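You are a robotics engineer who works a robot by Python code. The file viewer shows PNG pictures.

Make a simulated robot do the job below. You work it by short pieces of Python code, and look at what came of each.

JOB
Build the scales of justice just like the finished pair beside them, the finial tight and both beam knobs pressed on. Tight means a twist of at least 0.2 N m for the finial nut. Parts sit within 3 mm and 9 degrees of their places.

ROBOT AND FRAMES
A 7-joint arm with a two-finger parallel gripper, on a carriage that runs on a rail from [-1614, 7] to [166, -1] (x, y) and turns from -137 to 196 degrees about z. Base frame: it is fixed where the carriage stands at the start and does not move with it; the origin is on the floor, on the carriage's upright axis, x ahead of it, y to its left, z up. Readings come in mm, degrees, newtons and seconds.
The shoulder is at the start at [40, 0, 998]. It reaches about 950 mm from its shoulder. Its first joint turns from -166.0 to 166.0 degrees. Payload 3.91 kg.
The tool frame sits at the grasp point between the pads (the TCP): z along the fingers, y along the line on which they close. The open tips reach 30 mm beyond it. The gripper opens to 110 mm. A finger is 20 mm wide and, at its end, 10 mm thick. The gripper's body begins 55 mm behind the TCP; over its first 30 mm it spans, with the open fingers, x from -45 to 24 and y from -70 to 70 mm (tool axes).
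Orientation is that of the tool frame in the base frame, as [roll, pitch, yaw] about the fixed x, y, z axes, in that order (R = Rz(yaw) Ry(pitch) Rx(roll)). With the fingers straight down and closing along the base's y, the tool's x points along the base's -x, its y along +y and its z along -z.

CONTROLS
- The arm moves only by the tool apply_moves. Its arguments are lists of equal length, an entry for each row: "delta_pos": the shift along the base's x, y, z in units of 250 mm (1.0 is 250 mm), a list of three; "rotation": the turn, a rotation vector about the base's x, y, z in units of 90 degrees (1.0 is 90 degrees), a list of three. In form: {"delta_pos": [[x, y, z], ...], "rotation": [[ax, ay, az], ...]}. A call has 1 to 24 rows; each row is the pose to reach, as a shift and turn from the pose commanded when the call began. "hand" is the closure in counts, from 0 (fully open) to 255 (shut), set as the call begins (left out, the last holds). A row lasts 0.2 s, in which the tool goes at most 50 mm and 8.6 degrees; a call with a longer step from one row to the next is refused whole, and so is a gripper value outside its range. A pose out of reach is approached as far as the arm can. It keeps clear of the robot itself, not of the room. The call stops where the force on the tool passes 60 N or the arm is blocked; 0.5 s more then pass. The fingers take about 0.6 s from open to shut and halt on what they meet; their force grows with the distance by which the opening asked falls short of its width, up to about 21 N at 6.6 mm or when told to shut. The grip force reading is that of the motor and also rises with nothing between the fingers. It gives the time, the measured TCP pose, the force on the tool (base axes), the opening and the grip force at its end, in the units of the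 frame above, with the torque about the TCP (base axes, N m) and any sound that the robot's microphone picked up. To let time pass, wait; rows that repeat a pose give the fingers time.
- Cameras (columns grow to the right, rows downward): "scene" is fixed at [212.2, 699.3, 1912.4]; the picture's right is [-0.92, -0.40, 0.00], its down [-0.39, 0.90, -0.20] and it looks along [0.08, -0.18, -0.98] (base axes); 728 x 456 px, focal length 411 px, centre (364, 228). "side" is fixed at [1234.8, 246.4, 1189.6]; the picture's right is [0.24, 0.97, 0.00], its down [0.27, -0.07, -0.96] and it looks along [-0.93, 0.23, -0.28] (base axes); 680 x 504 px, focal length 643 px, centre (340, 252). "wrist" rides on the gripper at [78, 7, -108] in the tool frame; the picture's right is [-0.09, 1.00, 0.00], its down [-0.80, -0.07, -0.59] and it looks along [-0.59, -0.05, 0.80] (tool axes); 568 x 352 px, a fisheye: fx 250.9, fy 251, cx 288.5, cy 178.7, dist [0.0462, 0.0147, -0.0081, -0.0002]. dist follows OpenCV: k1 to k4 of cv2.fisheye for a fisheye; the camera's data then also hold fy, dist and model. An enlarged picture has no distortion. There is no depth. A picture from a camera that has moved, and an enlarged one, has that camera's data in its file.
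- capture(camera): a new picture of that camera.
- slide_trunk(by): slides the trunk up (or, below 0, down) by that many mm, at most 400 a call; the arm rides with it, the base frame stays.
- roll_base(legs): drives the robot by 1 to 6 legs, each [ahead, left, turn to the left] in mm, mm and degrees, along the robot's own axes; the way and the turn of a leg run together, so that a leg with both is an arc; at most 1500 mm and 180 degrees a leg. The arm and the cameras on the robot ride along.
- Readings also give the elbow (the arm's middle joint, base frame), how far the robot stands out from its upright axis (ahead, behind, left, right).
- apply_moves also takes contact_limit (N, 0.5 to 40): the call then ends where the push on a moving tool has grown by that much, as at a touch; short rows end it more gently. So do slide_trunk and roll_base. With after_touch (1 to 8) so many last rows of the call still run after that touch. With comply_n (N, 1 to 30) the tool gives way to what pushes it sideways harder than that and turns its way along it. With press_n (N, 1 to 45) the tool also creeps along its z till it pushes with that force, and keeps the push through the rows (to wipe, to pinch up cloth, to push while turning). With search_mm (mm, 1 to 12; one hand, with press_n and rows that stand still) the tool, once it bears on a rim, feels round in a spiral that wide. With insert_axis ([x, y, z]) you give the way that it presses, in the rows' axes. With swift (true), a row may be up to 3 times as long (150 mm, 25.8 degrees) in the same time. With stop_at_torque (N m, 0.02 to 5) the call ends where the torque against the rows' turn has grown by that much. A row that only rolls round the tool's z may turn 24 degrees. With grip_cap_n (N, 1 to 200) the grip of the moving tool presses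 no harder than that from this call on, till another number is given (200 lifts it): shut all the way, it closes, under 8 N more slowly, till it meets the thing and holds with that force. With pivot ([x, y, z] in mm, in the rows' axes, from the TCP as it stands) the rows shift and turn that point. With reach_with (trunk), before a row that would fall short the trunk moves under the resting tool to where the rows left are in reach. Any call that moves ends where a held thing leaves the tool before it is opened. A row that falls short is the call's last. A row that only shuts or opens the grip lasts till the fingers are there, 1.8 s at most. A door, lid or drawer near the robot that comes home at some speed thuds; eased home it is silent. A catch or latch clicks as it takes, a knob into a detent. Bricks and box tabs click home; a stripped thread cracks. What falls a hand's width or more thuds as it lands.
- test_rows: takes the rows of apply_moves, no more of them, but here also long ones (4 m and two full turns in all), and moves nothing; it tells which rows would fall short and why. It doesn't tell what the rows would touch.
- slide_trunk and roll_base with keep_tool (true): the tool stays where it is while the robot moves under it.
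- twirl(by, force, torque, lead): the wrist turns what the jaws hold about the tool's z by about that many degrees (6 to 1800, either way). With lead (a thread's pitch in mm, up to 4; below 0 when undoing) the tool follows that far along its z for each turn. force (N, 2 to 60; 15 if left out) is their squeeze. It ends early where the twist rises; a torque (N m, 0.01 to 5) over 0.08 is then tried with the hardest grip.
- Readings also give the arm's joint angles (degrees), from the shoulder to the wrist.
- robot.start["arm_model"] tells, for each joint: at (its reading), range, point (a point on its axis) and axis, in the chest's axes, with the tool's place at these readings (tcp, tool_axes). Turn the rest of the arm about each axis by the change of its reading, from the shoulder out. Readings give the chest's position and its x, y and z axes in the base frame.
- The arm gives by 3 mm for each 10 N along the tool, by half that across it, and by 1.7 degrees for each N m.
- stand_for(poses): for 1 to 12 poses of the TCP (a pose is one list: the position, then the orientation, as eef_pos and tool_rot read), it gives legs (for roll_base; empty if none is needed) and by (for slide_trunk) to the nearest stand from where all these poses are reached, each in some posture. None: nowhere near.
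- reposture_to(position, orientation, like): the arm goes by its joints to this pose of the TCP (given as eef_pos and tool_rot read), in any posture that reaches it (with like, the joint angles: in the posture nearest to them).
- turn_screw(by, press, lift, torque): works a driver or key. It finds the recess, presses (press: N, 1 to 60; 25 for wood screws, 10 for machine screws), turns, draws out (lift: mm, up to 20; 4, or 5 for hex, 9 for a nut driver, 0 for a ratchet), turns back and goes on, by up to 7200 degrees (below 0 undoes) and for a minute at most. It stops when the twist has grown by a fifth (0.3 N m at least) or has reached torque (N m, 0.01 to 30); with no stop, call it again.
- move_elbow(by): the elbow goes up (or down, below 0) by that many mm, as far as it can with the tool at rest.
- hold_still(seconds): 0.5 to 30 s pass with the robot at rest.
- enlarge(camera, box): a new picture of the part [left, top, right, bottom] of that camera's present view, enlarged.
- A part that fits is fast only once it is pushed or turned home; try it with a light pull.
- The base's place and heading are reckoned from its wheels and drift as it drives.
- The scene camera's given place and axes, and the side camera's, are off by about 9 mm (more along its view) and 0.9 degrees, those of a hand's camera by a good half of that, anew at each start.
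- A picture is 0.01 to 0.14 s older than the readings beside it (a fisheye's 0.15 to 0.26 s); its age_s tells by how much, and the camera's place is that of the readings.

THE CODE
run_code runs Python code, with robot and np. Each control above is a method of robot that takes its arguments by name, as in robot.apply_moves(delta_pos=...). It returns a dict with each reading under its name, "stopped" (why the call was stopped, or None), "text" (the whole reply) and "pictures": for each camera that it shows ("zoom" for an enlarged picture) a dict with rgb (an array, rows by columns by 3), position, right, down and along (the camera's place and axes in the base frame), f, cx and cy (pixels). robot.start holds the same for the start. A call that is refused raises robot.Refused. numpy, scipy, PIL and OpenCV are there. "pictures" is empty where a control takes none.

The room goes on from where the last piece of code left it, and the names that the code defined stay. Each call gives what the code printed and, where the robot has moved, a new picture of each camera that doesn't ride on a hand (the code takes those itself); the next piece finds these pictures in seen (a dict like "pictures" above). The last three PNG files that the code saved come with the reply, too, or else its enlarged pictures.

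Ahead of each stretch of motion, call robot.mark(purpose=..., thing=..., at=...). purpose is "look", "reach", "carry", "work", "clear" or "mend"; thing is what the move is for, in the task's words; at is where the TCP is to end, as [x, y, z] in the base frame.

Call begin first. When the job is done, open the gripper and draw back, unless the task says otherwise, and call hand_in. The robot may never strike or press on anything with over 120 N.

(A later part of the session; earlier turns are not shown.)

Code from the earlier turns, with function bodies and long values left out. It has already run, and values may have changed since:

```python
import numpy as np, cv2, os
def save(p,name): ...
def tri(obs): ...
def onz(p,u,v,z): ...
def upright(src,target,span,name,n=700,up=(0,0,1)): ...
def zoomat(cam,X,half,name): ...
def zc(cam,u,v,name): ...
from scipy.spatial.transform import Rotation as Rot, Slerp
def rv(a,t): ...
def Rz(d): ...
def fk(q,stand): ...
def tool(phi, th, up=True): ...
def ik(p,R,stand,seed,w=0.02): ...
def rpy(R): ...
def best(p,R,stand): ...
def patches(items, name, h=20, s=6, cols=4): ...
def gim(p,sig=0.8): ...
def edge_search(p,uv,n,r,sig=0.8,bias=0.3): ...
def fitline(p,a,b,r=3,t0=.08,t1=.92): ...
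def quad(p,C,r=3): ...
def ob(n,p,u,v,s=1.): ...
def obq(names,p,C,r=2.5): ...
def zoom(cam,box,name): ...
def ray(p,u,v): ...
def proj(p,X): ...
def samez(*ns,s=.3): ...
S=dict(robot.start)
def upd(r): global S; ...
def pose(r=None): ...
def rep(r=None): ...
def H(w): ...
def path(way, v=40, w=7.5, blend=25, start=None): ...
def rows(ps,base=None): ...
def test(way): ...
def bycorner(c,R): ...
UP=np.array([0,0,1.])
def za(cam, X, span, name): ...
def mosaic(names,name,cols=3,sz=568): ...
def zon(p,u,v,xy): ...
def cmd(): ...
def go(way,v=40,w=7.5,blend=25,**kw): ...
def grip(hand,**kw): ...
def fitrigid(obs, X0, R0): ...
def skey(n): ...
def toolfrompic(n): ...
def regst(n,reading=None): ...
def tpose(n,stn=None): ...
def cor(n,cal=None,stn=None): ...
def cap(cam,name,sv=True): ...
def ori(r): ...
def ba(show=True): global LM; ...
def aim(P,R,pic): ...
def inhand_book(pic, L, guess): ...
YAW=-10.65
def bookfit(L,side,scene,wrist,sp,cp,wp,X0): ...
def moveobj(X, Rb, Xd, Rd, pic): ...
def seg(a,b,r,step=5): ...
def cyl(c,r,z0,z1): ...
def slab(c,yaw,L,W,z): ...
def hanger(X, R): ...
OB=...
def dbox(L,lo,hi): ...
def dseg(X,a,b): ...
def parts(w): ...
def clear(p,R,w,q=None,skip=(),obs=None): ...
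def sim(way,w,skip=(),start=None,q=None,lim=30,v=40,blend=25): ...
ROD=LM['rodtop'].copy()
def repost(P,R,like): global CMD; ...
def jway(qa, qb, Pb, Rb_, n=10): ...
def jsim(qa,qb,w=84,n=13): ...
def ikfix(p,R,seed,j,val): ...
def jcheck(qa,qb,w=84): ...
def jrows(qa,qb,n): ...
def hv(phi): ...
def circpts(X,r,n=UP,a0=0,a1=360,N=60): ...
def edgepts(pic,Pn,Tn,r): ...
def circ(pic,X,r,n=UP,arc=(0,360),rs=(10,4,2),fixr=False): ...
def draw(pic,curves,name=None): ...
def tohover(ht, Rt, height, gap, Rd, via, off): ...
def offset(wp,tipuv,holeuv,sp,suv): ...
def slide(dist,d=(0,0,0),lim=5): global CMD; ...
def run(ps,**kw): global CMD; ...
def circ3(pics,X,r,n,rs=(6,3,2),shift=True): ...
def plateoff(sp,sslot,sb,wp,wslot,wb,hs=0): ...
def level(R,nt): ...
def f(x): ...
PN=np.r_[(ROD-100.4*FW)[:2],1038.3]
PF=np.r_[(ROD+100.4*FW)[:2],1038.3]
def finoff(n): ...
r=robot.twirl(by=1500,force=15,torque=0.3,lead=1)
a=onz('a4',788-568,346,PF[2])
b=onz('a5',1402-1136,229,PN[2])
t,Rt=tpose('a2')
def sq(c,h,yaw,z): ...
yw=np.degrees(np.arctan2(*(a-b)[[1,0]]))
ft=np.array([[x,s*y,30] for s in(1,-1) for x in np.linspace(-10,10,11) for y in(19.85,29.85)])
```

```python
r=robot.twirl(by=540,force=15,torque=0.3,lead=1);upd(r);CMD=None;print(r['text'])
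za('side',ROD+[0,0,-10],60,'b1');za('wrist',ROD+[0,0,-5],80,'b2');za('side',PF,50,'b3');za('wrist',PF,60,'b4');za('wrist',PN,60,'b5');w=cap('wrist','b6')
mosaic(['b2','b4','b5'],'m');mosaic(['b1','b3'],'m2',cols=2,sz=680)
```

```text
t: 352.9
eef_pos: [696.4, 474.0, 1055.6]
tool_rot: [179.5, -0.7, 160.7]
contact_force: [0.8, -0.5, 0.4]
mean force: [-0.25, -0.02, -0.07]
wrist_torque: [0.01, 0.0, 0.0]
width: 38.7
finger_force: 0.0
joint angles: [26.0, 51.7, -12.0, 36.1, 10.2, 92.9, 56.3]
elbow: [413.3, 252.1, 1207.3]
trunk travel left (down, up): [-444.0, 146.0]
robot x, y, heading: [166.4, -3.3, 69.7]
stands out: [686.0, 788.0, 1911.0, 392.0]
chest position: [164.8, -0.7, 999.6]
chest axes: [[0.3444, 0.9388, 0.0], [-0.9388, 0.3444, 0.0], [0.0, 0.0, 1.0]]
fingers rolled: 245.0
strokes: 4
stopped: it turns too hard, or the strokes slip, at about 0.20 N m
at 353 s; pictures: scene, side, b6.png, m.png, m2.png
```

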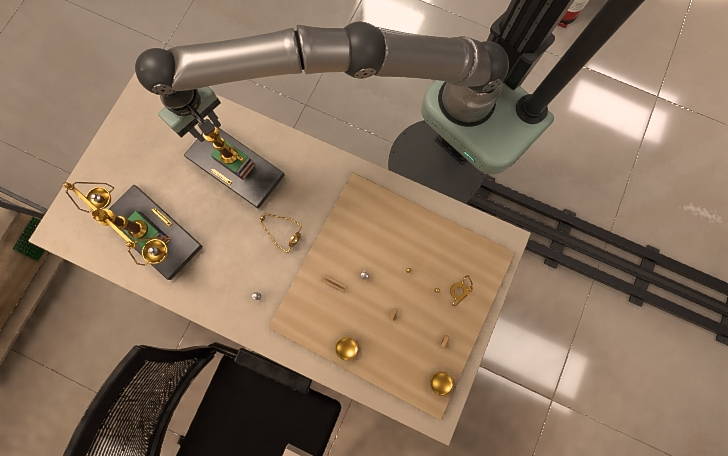

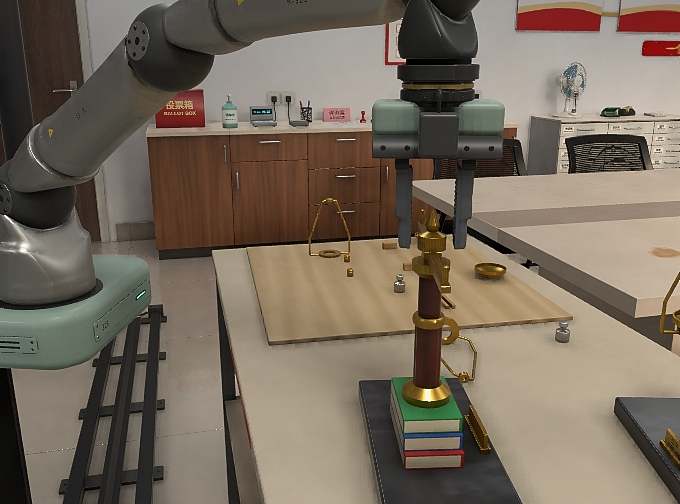

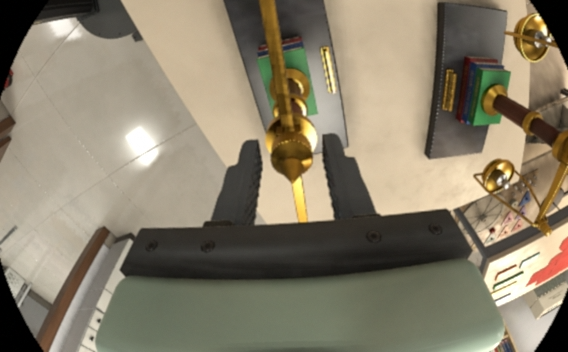

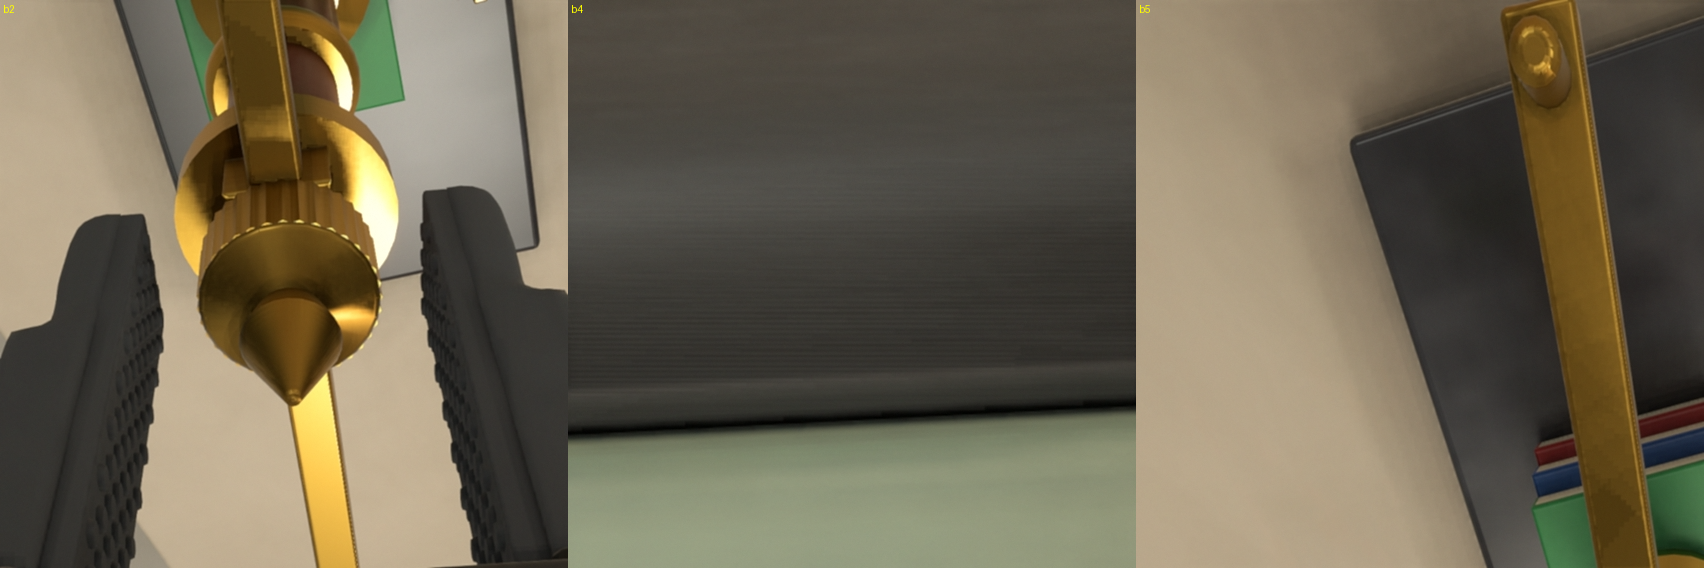

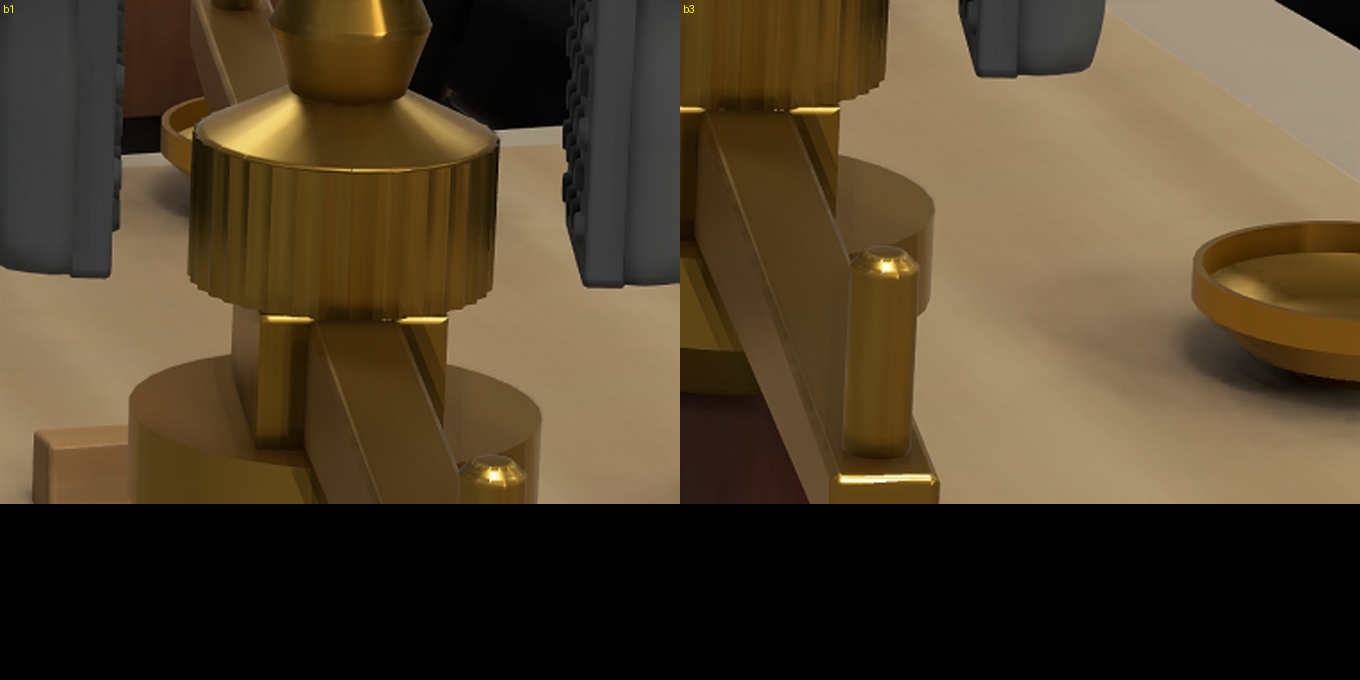

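```python
t,Rt=tpose('b2');X,r_,e=circ('b2',[697.8,474.5,1035.6],12.85,rs=(8,4,2));print(t,X,r_,e,'in tool',(X-t)@Rt)
a=onz('b3',887-680,253,1037.6);b=onz('b5',1538-1136,47,1037.6);print(a,b,np.degrees(np.arctan2(*(a-ROD)[[1,0]])),np.degrees(np.arctan2(*(X-b)[[1,0]])))
za('side',[698,474,1030],32,'k0')
# the model's beam and base
za('scene',[812,745,1000],330,'mod_sc')
print(OB['model'].shape)
```

```text
[ 696.81  474.68 1055.87] [ 697.53  474.63 1035.6 ] 12.986075499900375 0.2311621496300878 in tool [-0.97  0.04 20.26]
[ 792.44  446.54 1037.6 ] [ 600.76  503.26 1037.6 ] -15.972799289600134 -16.479290752934528
(1771, 4)
at 353 s; pictures: k0.png, mod_sc.png
```

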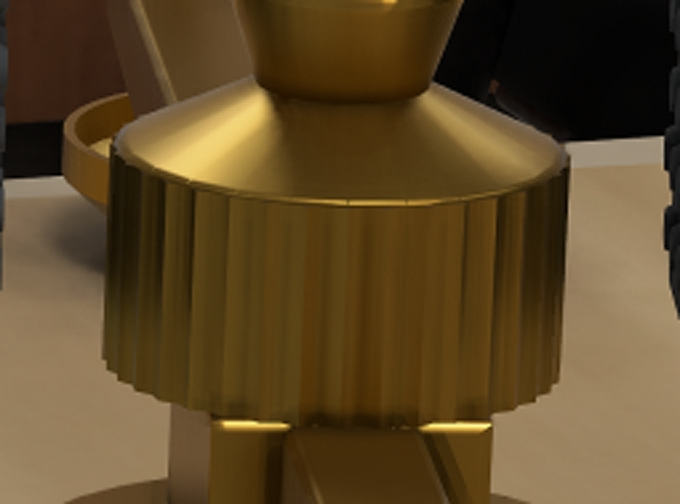

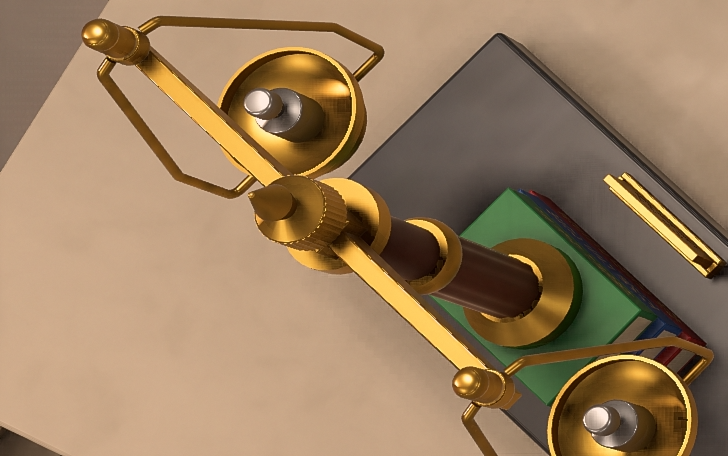

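```python
c,Rc=pose()
def turnz(R,a): return Rot.from_rotvec([0,0,np.radians(a)]).as_matrix()@R
run([(c+[.5,-.15,0],Rc)],hand=255,grip_cap_n=200)
za('side',[698,474,1030],32,'k1');za('wrist',[698,474,1036],45,'k1w')
c,Rc=cmd()
run([(c,turnz(Rc,-a)) for a in (1.5,4,7,10,13,16,18,18,18)],stop_at_torque=0.3)
za('side',[698,474,1030],32,'k2');za('wrist',[698,474,1036],45,'k2w');za('side',PF,50,'c3')
mosaic(['k1','k2','c3'],'m',cols=3,sz=680);mosaic(['k1w','k2w'],'m2',cols=2);print(S['text'][:300])
```

```text
t 353.6 pos [ 696.4  474.  1055.6] rot [179.5  -0.7 160.7] F [-0.1  1.3 -0.1] T [-0.03, 0.0, -0.04] w 24.9 ff 21.1 q [ 26.   51.6 -12.   36.2  10.2  92.9  56.2] stop None
    joints allow a turn about the tool's z of: [120.0, -240.0]
   err [-0.5   0.15  0.  ] [0. 0. 0.]
t 356.2 pos [ 696.5  474.2 1055.6] rot [179.7  -0.8 142.9] F [0.  0.1 0.3] T [-0.06, 0.03, 0.16] w 24.9 ff 21.4 q [ 25.1  51.6 -14.6  36.6  12.2  92.6  73.3] stop None
    mean force: [0.4, 0.0, -0.09] | joints allow a turn about the tool's z of: [100.0, -260.0]
   err [-0.4   0.35  0.  ] [-0.1  0.2  0.2]
t: 356.2
eef_pos: [696.5, 474.2, 1055.6]
tool_rot: [179.7, -0.8, 142.9]
contact_force: [0.0, 0.1, 0.3]
mean force: [0.4, 0.0, -0.09]
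wrist_torque: [-0.06, 0.03, 0.16]
width: 24.9
finger_force: 21.4
joint angles: [25.1, 51.6, -14.6, 36.6, 12.2, 92.6, 73.3]
elbow: [415.8, 256.9, 1206.4]
joints allow a
at 356 s; pictures: scene, side, k2w.png, c3.png, m2.png
```

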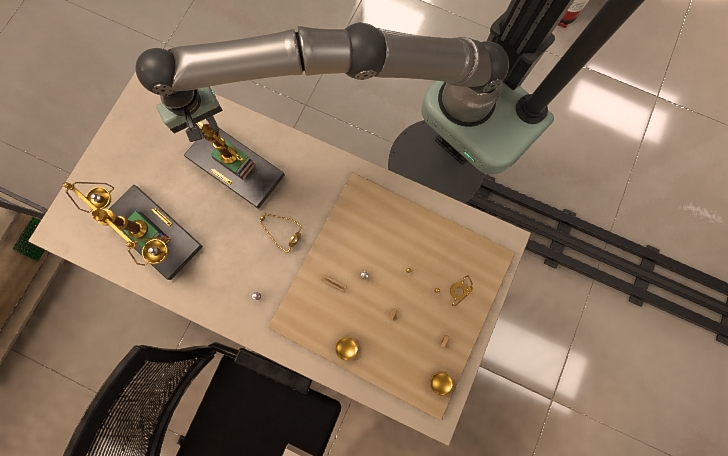

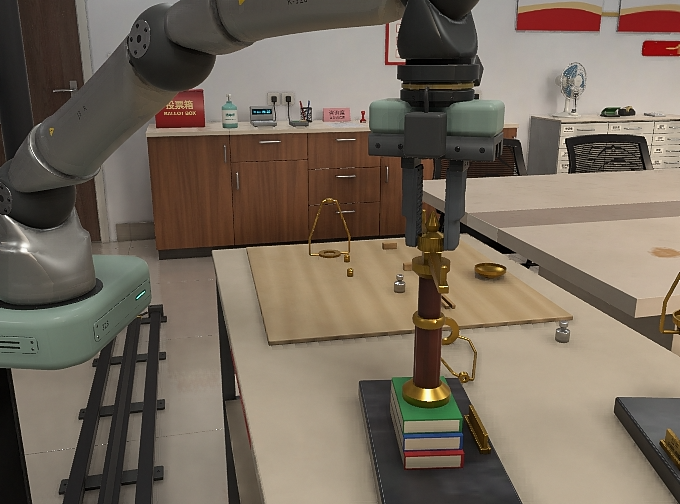

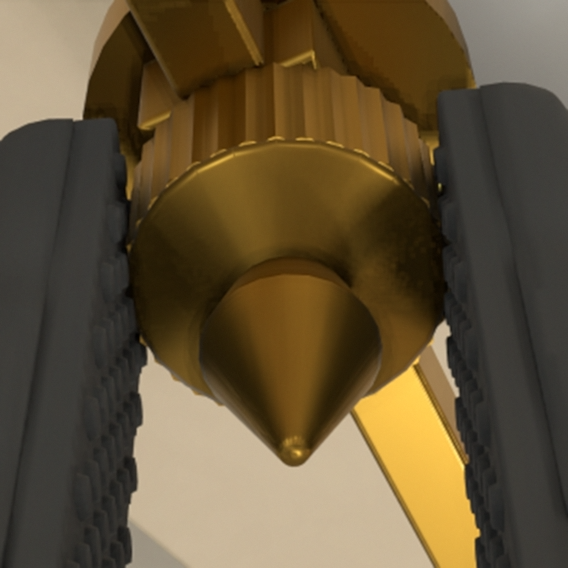

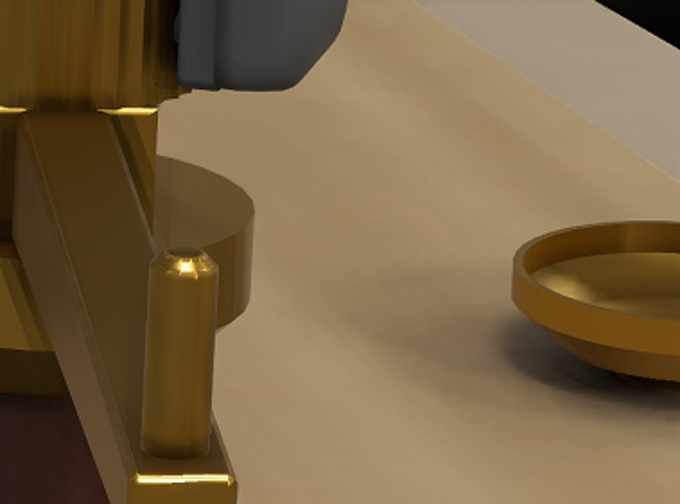

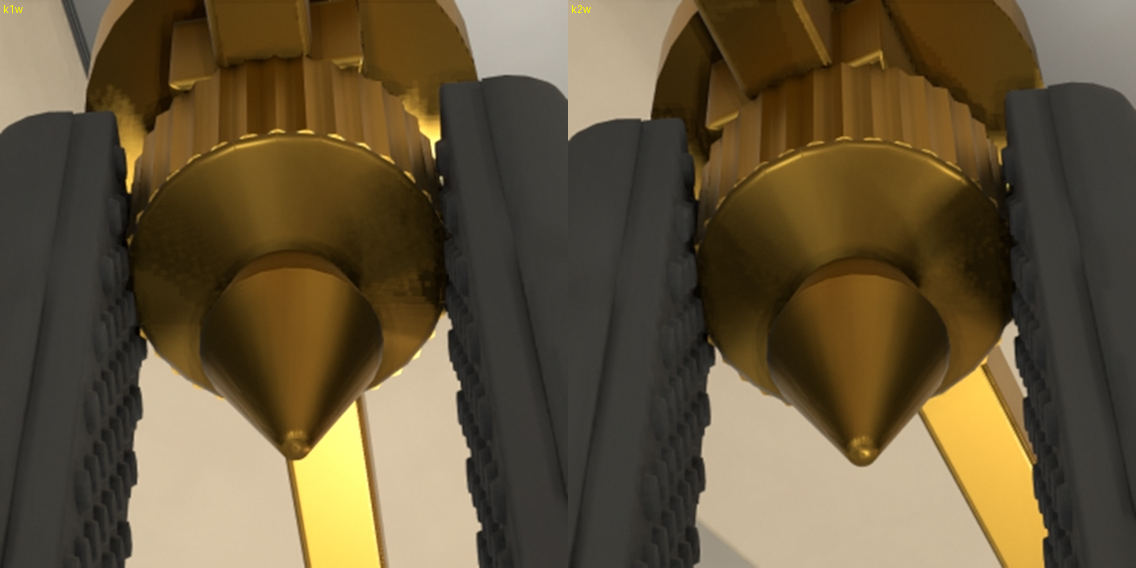

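```python
c,Rc=cmd()
run([(c,turnz(Rc,-a)) for a in (2,6,11,16,21,26,31,36,41,44)],stop_at_torque=0.15)
za('wrist',[698,474,1036],45,'k3w');za('side',PF,50,'c4')
mosaic(['k2w','k3w'],'m2',cols=2);print(S['text'][:300])
```

```text
t 358.5 pos [ 698.1  474.3 1055. ] rot [179.7  -0.6  99.1] F [0.  0.8 0.1] T [-0.01, 0.04, 0.2] w 25.7 ff 21.2 q [ 22.8  51.5 -21.3  37.7  17.1  92.  115.1] stop None
    joints allow a turn about the tool's z of: [60.0, -300.0]
   err [ 1.2   0.45 -0.6 ] [-0.13  0.18  0.4 ]
t: 358.5
eef_pos: [698.1, 474.3, 1055.0]
tool_rot: [179.7, -0.6, 99.1]
contact_force: [0.0, 0.8, 0.1]
wrist_torque: [-0.01, 0.04, 0.2]
width: 25.7
finger_force: 21.2
joint angles: [22.8, 51.5, -21.3, 37.7, 17.1, 92.0, 115.1]
elbow: [407.4, 258.4, 1204.5]
joints allow a turn about the tool's z of: [6
at 358 s; pictures: scene, side, k3w.png, c4.png, m2.png
```

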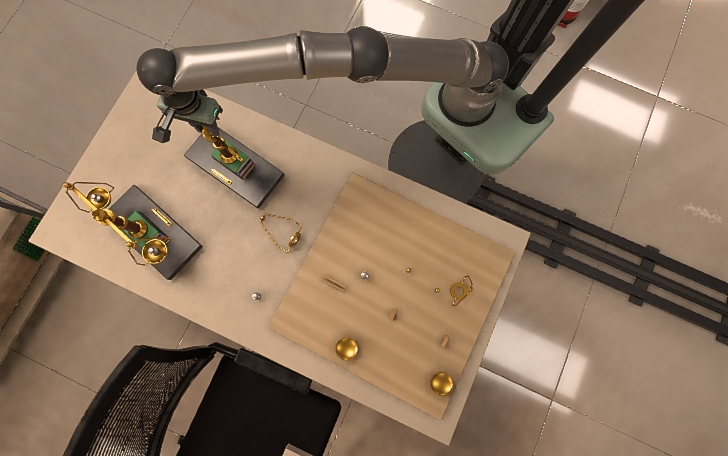

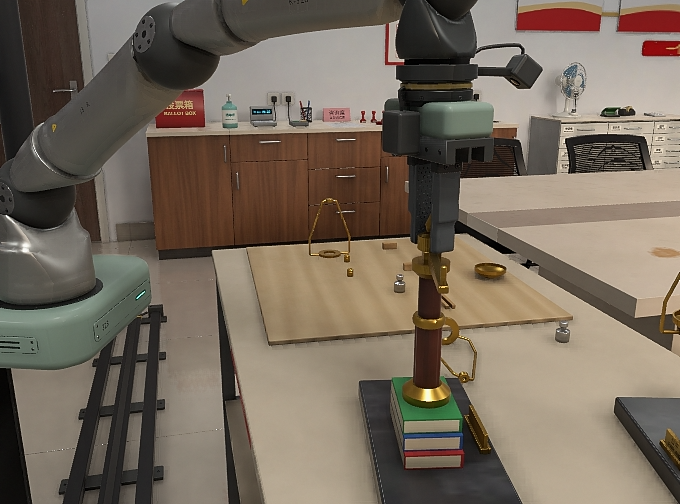

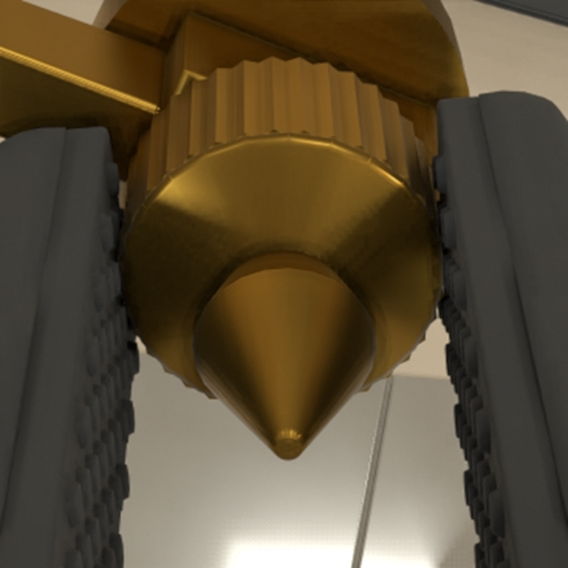

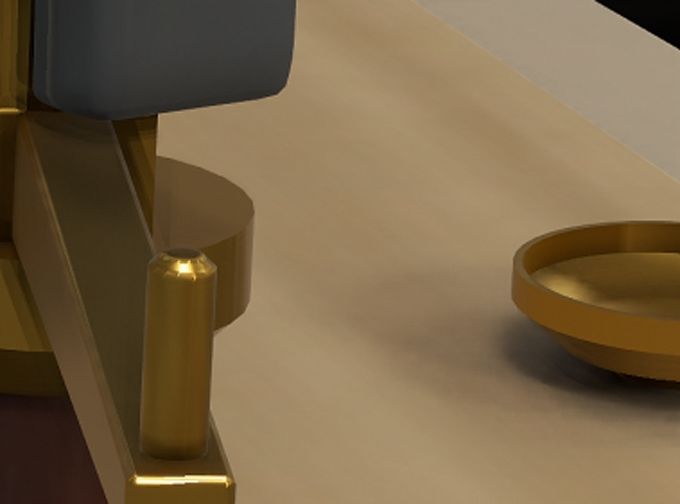

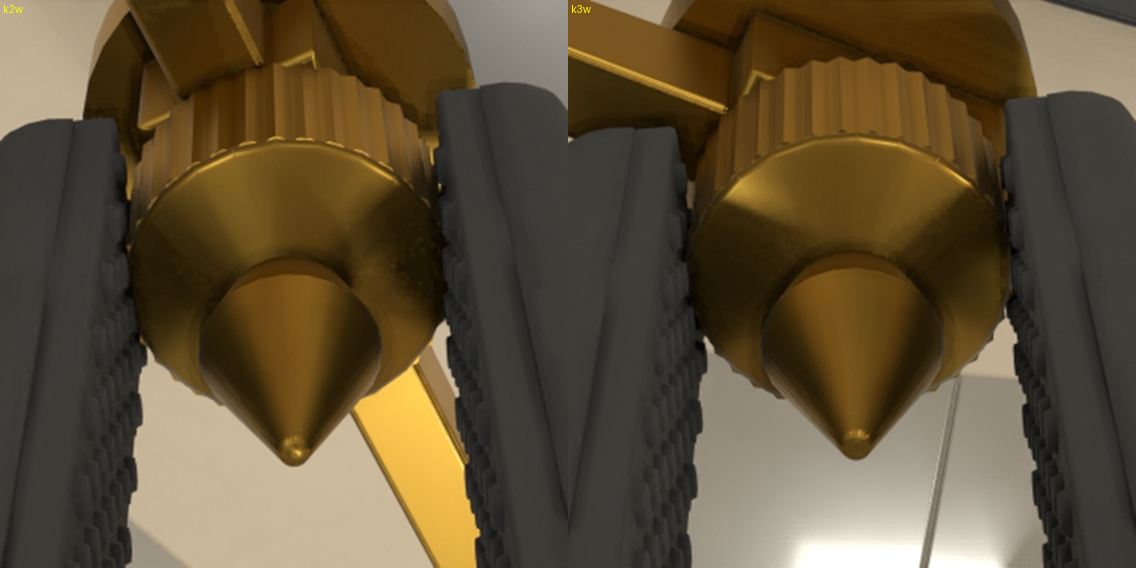

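```python
c,Rc=cmd()
log=[]
for seq in ((2,7,12,15),(3,8,13,16),(3,8,13,16)):
    c,Rc=cmd()
    run([(c,turnz(Rc,-a)) for a in seq],stop_at_torque=0.2)
    if S['stopped']:break
za('wrist',[698,474,1036],45,'k4w');za('side',PF,50,'c5');w=cap('wrist','k4')
za('wrist',PF,60,'c6');za('wrist',PN,60,'c7')
mosaic(['k4w','c6','c7'],'m2');print(S['text'][:300])
```

```text
t 359.6 pos [ 698.   474.8 1055.1] rot [179.9  -0.7  83.7] F [ 0.3 -0.6 -0.3] T [0.01, -0.02, 0.11] w 25.2 ff 20.6 q [ 22.1  51.9 -23.5  37.5  18.8  92.4 130. ] stop None
    joints allow a turn about the tool's z of: [40.0, -320.0]
   err [ 1.1   0.95 -0.5 ] [0.04 0.4  0.  ]
t 360.9 pos [ 697.3  476.4 1055.6] rot [179.5  -1.   68.3] F [-0.1  2.6  0.2] T [-0.01, -0.01, 0.19] w 24.6 ff 20.8 q [ 21.1  51.9 -26.   38.   20.3  91.9 144.9] stop None
    joints allow a turn about the tool's z of: [30.0, -330.0]
   err [0.4  2.55 0.  ] [ 0.28 -0.11  0.6 ]
t 362.2 pos [ 698.8  474.6 1054.8] rot [179.7  -1.1  51.8] F [0.1 2.8 0. ] T [0.12, 0.05, 0.2] w 25.2 ff 21.5 q [ 20.2  51.9 -28.4  38.6  22.1  91.8 160.6] stop None
    joints allow a turn about the tool's z of: [10.0, -350.0]
   err [ 1.9   0.75 -0.8 ] [ 0.44 -0.09  0.1 ]
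t: 362.2
eef_pos: [698.8, 474.6, 1054.8]
tool_rot: [179.7, -1.1, 51.8]
contact_force: [0.1, 2.8, 0.0]
wrist_torque: [0.12, 0.05, 0.2]
width: 25.2
finger_force: 21.5
joint angles: [20.2, 51.9, -28.4, 38.6, 22.1, 91.8, 160.6]
elbow: [400.5, 269.6, 1207.1]
joints allow a turn about the tool's z of: [10
at 362 s; pictures: scene, side, c6.png, c7.png, m2.png
```

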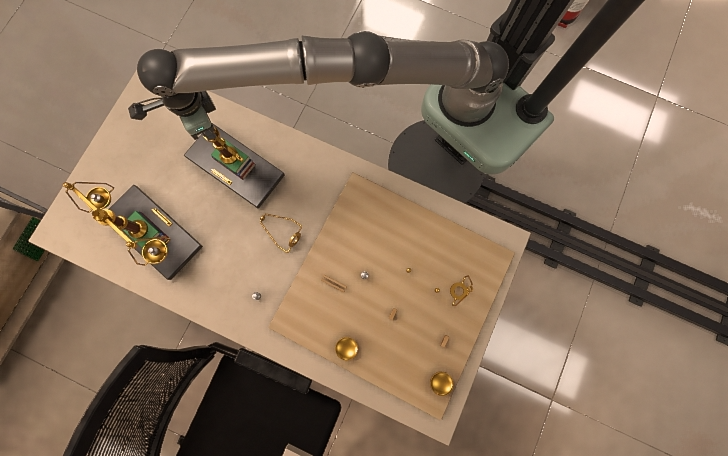

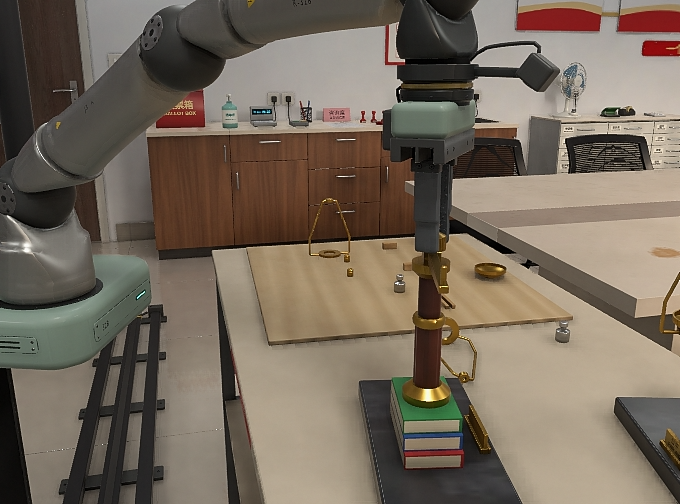

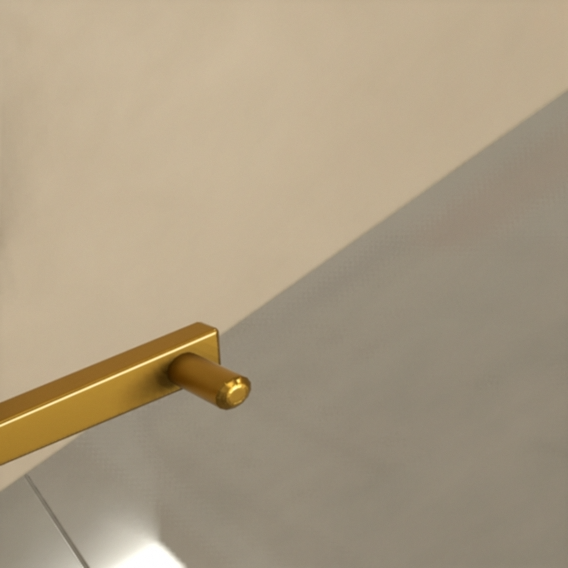

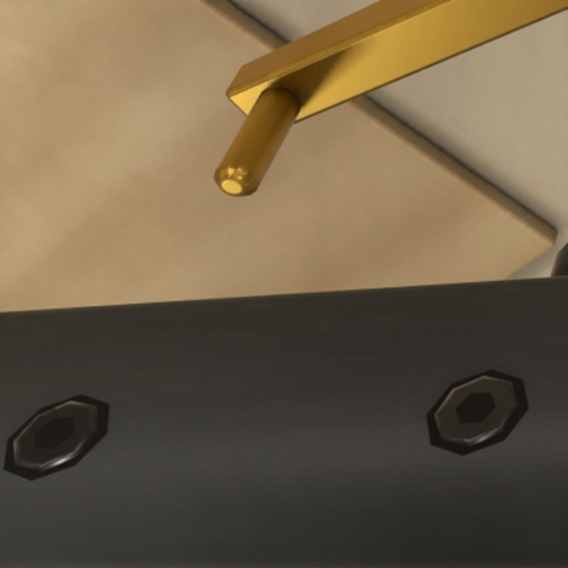

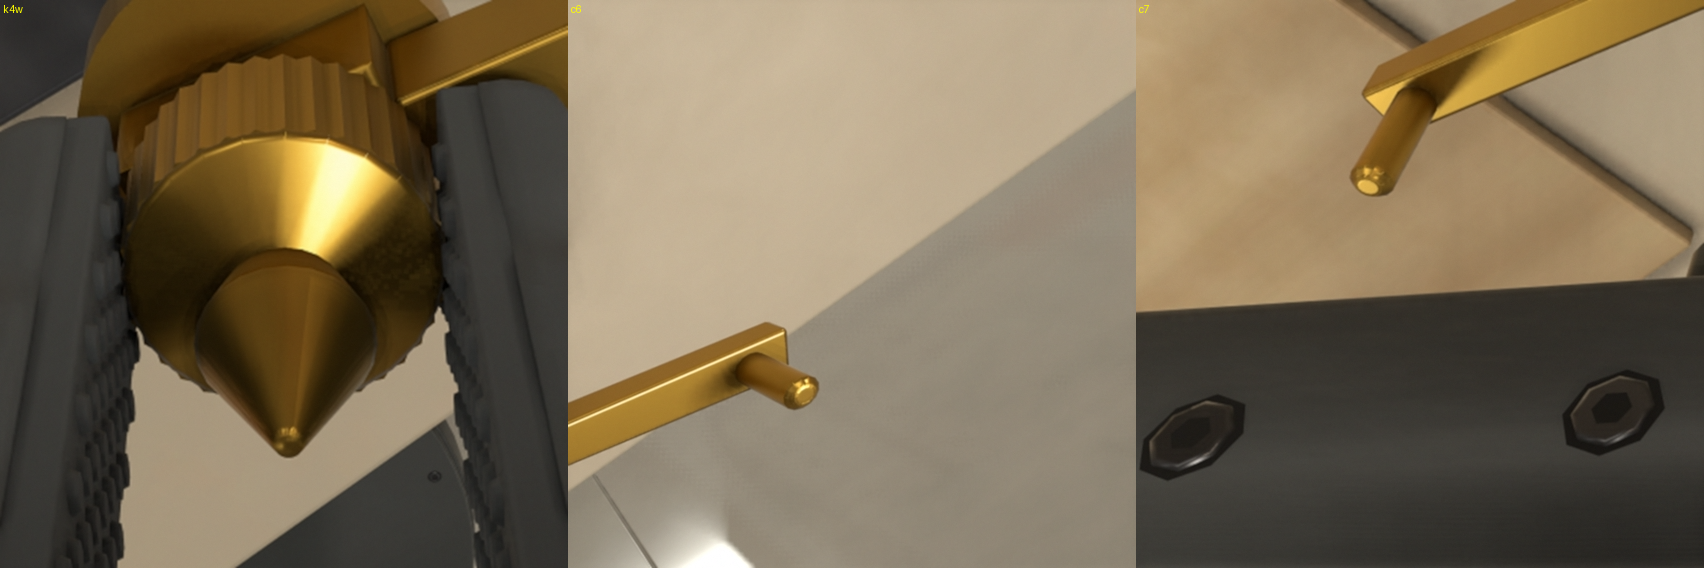

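```python
a=onz('c6',237,393,1037.6);b=onz('c7',232,186,1037.6);mid=(a+b)/2;yb=np.degrees(np.arctan2(*(a-b)[[1,0]]));print(mid,np.linalg.norm(a-b),yb)
t,Rt=tpose('k4w');X,r_,e=circ('k4w',[697.8,474.5,1035.4],12.9,rs=(10,4,2));print(t,X,r_,e,'in tool',(X-t)@Rt)
psi=np.degrees(np.arctan2(Rt[1,0],Rt[0,0]));print('psi',psi,'angle to beam',yb-(psi-90))
cen=(X+mid)/2
P,R=aim([cen[0],cen[1],t[2]],tool(psi,0),'k4w');print(P,cmd()[0])
robot.mark(purpose='mend',thing='beam',at=(P-[0,0,9]).tolist())
run([(P+[0,0,.5],R),(P+[0,0,1],R),(P+[0,0,1],R)],hand=H(100))
za('wrist',ROD-50*hv(yb)-[0,0,13],50,'d4');za('wrist',ROD+50*hv(yb)-[0,0,13],50,'d5');za('wrist',[698,474,1036],45,'d6');w=cap('wrist','d7')
mosaic(['d4','d5','d6'],'m2')
```

```text
[ 699.02  474.81 1037.6 ] 200.07542128292988 -17.610176404207195
[ 698.19  474.51 1055.03] [ 698.33  474.34 1035.4 ] 12.888974042954228 0.8003102937823329 in tool [-0.44  0.12 19.63]
psi 51.81148343599974 angle to beam 20.578340159793065
[ 697.38  473.92 1055.6 ] [ 696.9   473.85 1055.6 ]
t 362.9 pos [ 698.7  473.8 1056.2] rot [179.9   0.4  51.9] F [0.2 0.4 0.4] T [0.01, 0.03, 0.01] w 100.0 ff 0.1 q [ 21.1  53.3 -28.2  35.5  22.2  94.5 161. ] stop None
    joints allow a turn about the tool's z of: [10.0, -350.0]
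   err [ 1.32 -0.12 -0.4 ] [0.12 0.08 0.2 ]
at 363 s; pictures: scene, side, d6.png, d7.png, m2.png
```

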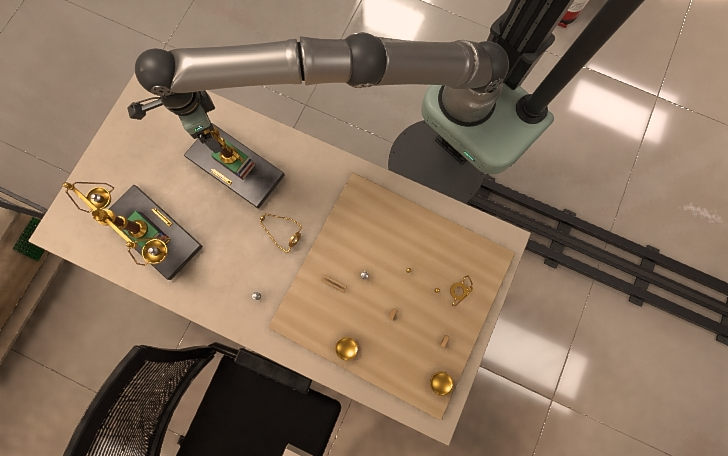

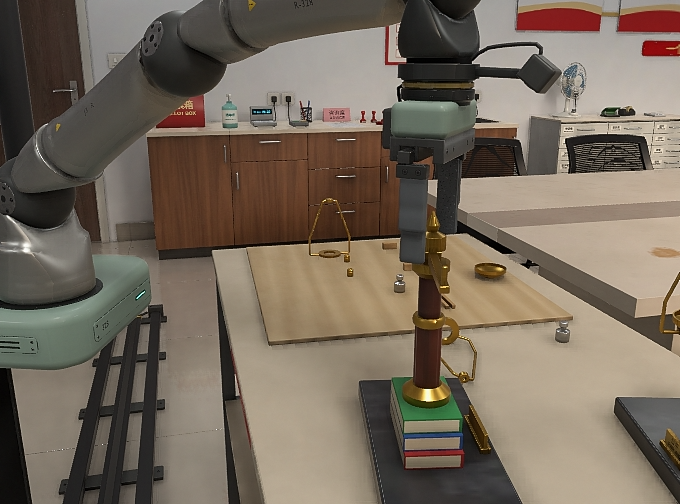

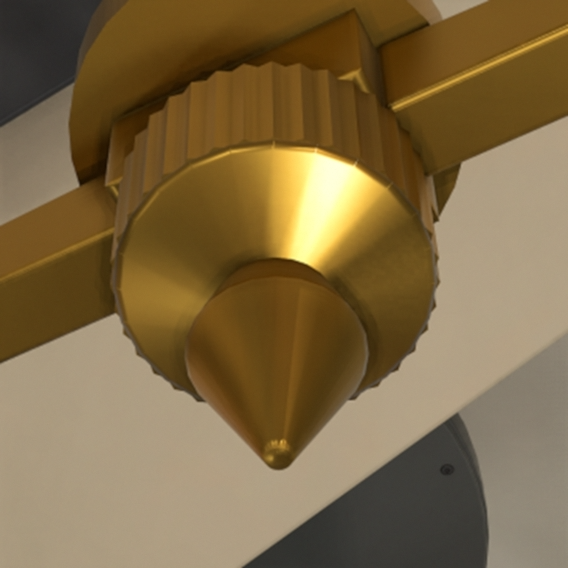

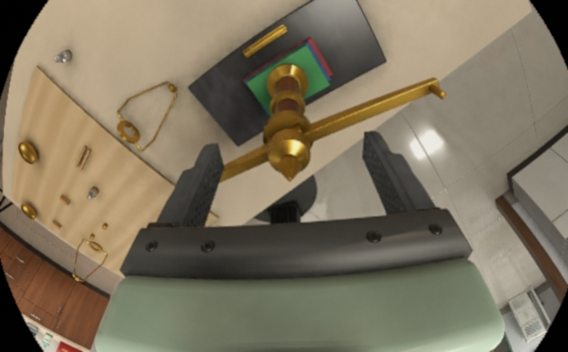

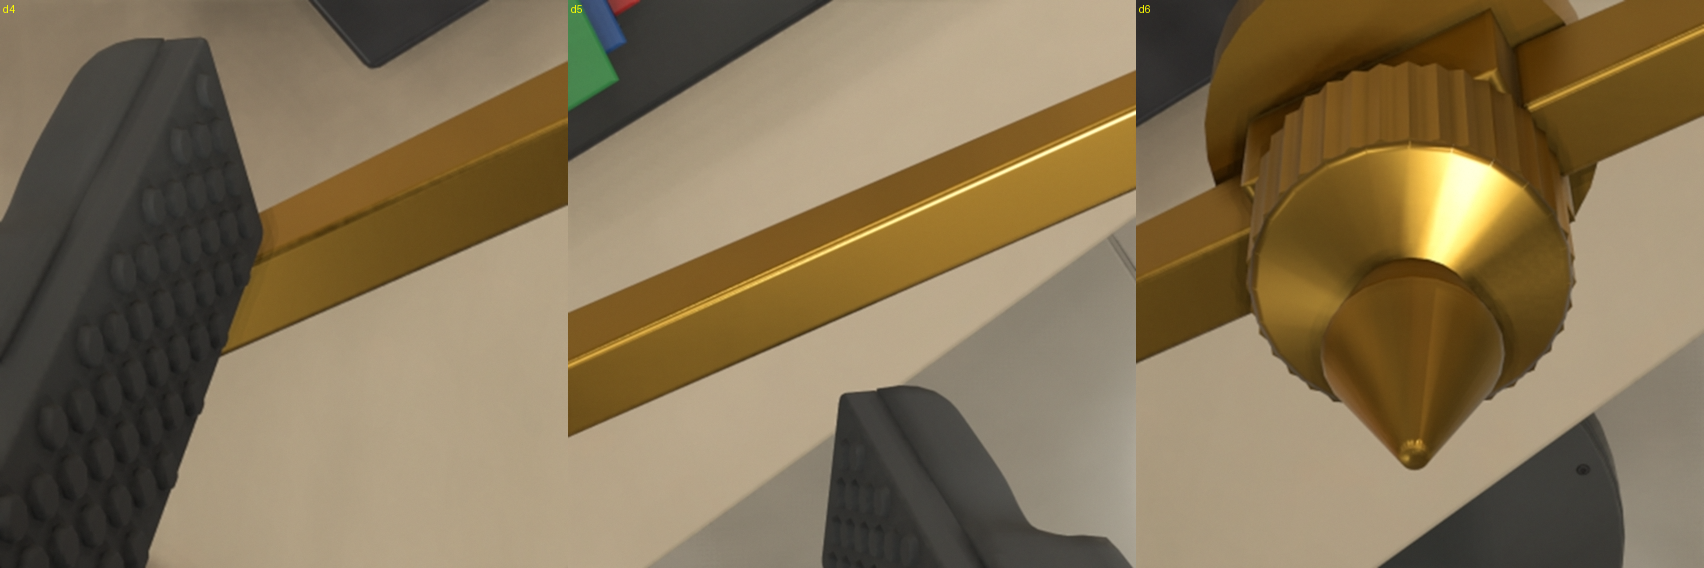

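```python
t,Rt=tpose('d6');X,r_,e=circ('d6',[698.3,474.3,1035.4],12.9,rs=(10,4,2));print(t,X,r_,e,'in tool',(X-t)@Rt)
c,Rc=cmd();d=(X-t)*[1,1,0]*.6
run([(c+d+[0,0,-3],Rc),(c+d+[0,0,-7],Rc),(c+d+[0,0,-9.5],turnz(Rc,1))]+[(c+d+[0,0,-9.5],turnz(Rc,a)) for a in (3,5,6.5,8,9)],stop_at_torque=0.8)
za('side',PF,50,'c8');za('wrist',PF,60,'c9');za('wrist',[698,474,1036],45,'d8');za('side',[698,474,830],200,'d9')
mosaic(['c9','d8'],'m2',cols=2)
```

```text
[ 698.33  473.42 1056.26] [ 697.62  474.12 1035.4 ] 12.85015661729104 0.7008406105073978 in tool [ 0.21 -1.01 20.86]
t 364.7 pos [ 696.7  474.4 1047.9] rot [179.9   0.4  60.4] F [-0.7  0.8 -0.4] T [-0.01, -0.04, -0.1] w 100.0 ff 0.1 q [ 21.   53.2 -27.   37.   21.1  93.1 152.5] stop None
    joints allow a turn about the tool's z of: [20.0, -340.0]
   err [-0.26  0.06  0.8 ] [ 0.11  0.1  -0.3 ]
at 365 s; pictures: scene, side, d8.png, d9.png, m2.png
```

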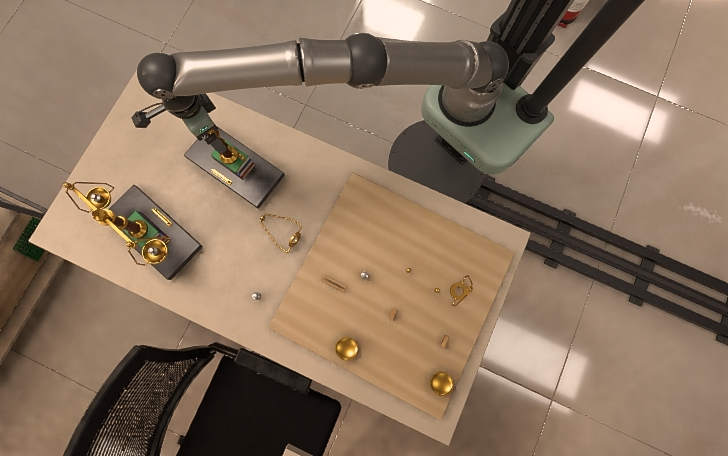

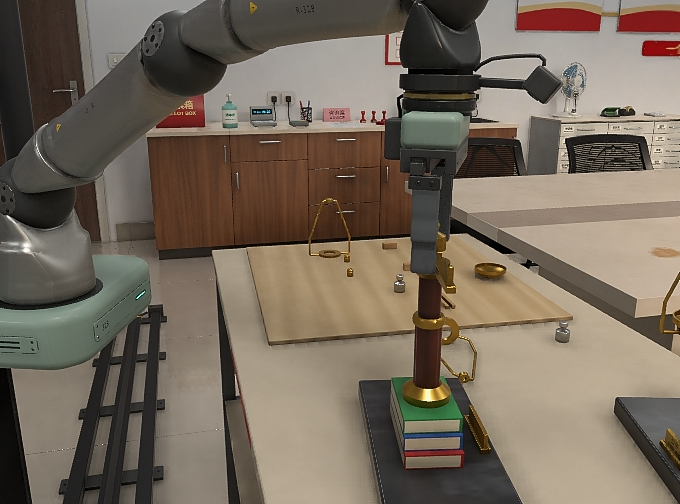

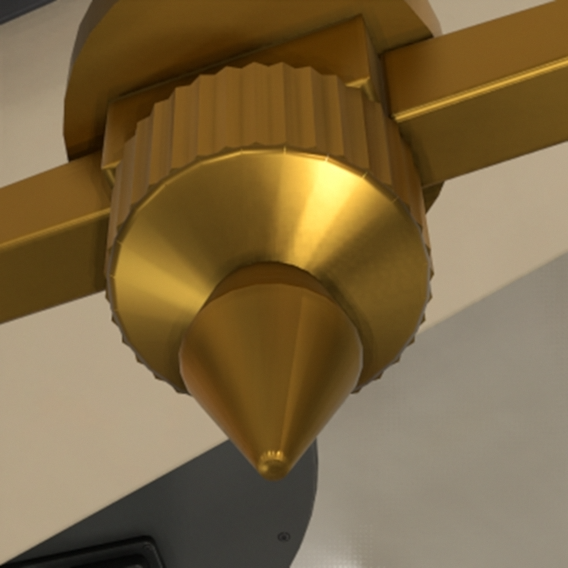

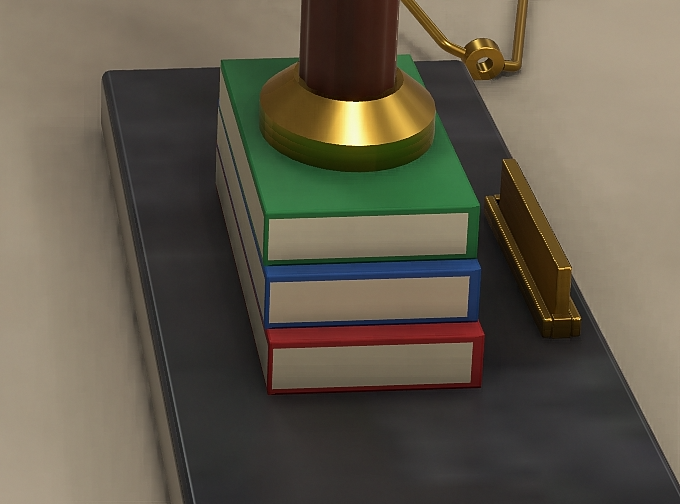

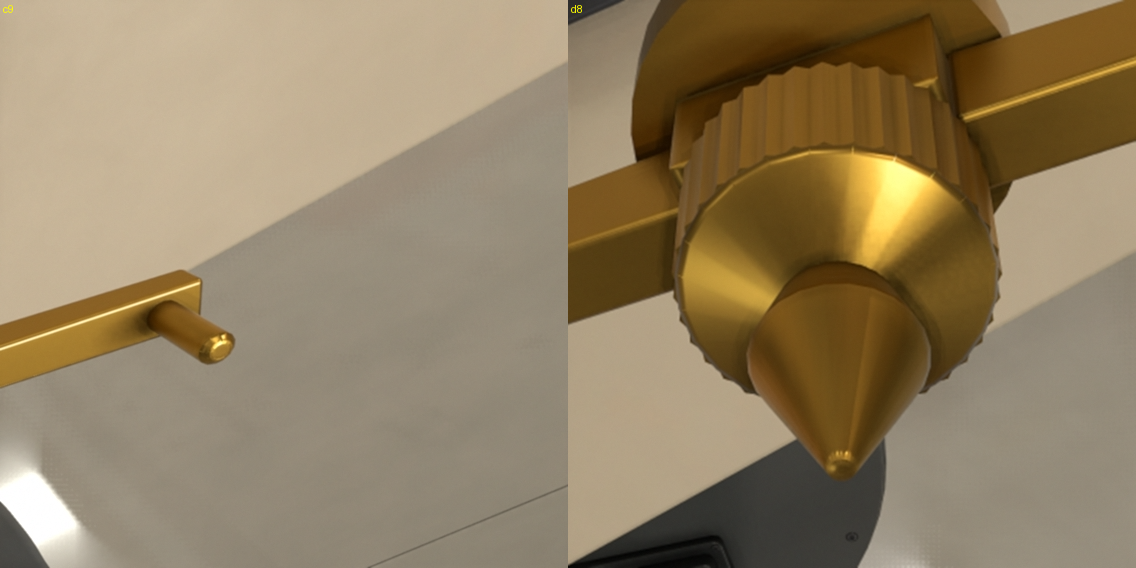

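```python
t,Rt=tpose('d8');X,r_,e=circ('d8',[697.6,474.3,1035.4],12.9,rs=(10,4,2))
a=onz('c9',219,350,1037.6);yb=np.degrees(np.arctan2(*(a-X)[[1,0]]));print(a,X,yb)
need=(YAW+1.0)-yb;print(need)
c,Rc=cmd()
run([(c,turnz(Rc,a)) for a in np.array([.25,.6,.9,1])*need],stop_at_torque=0.8)
za('side',PF,50,'e1');za('wrist',PF,60,'e2');za('wrist',[698,474,1036],45,'e3')
mosaic(['e2','e3'],'m2',cols=2)
```

```text
[ 794.84  450.62 1037.6 ] [ 697.15  474.08 1035.4 ] -13.506505637260345
3.8565056372603443
t 365.6 pos [ 696.5  474.5 1047.9] rot [179.9   0.5  64. ] F [ 0.4 -2.1  0.4] T [-0.04, -0.01, -0.13] w 99.8 ff 0.4 q [ 21.1  53.3 -26.5  36.8  20.6  93.2 149.2] stop None
    joints allow a turn about the tool's z of: [30.0, -340.0]
   err [-0.46  0.16  0.8 ] [ 0.01  0.15 -0.56]
at 366 s; pictures: scene, side, e2.png, e3.png, m2.png
```

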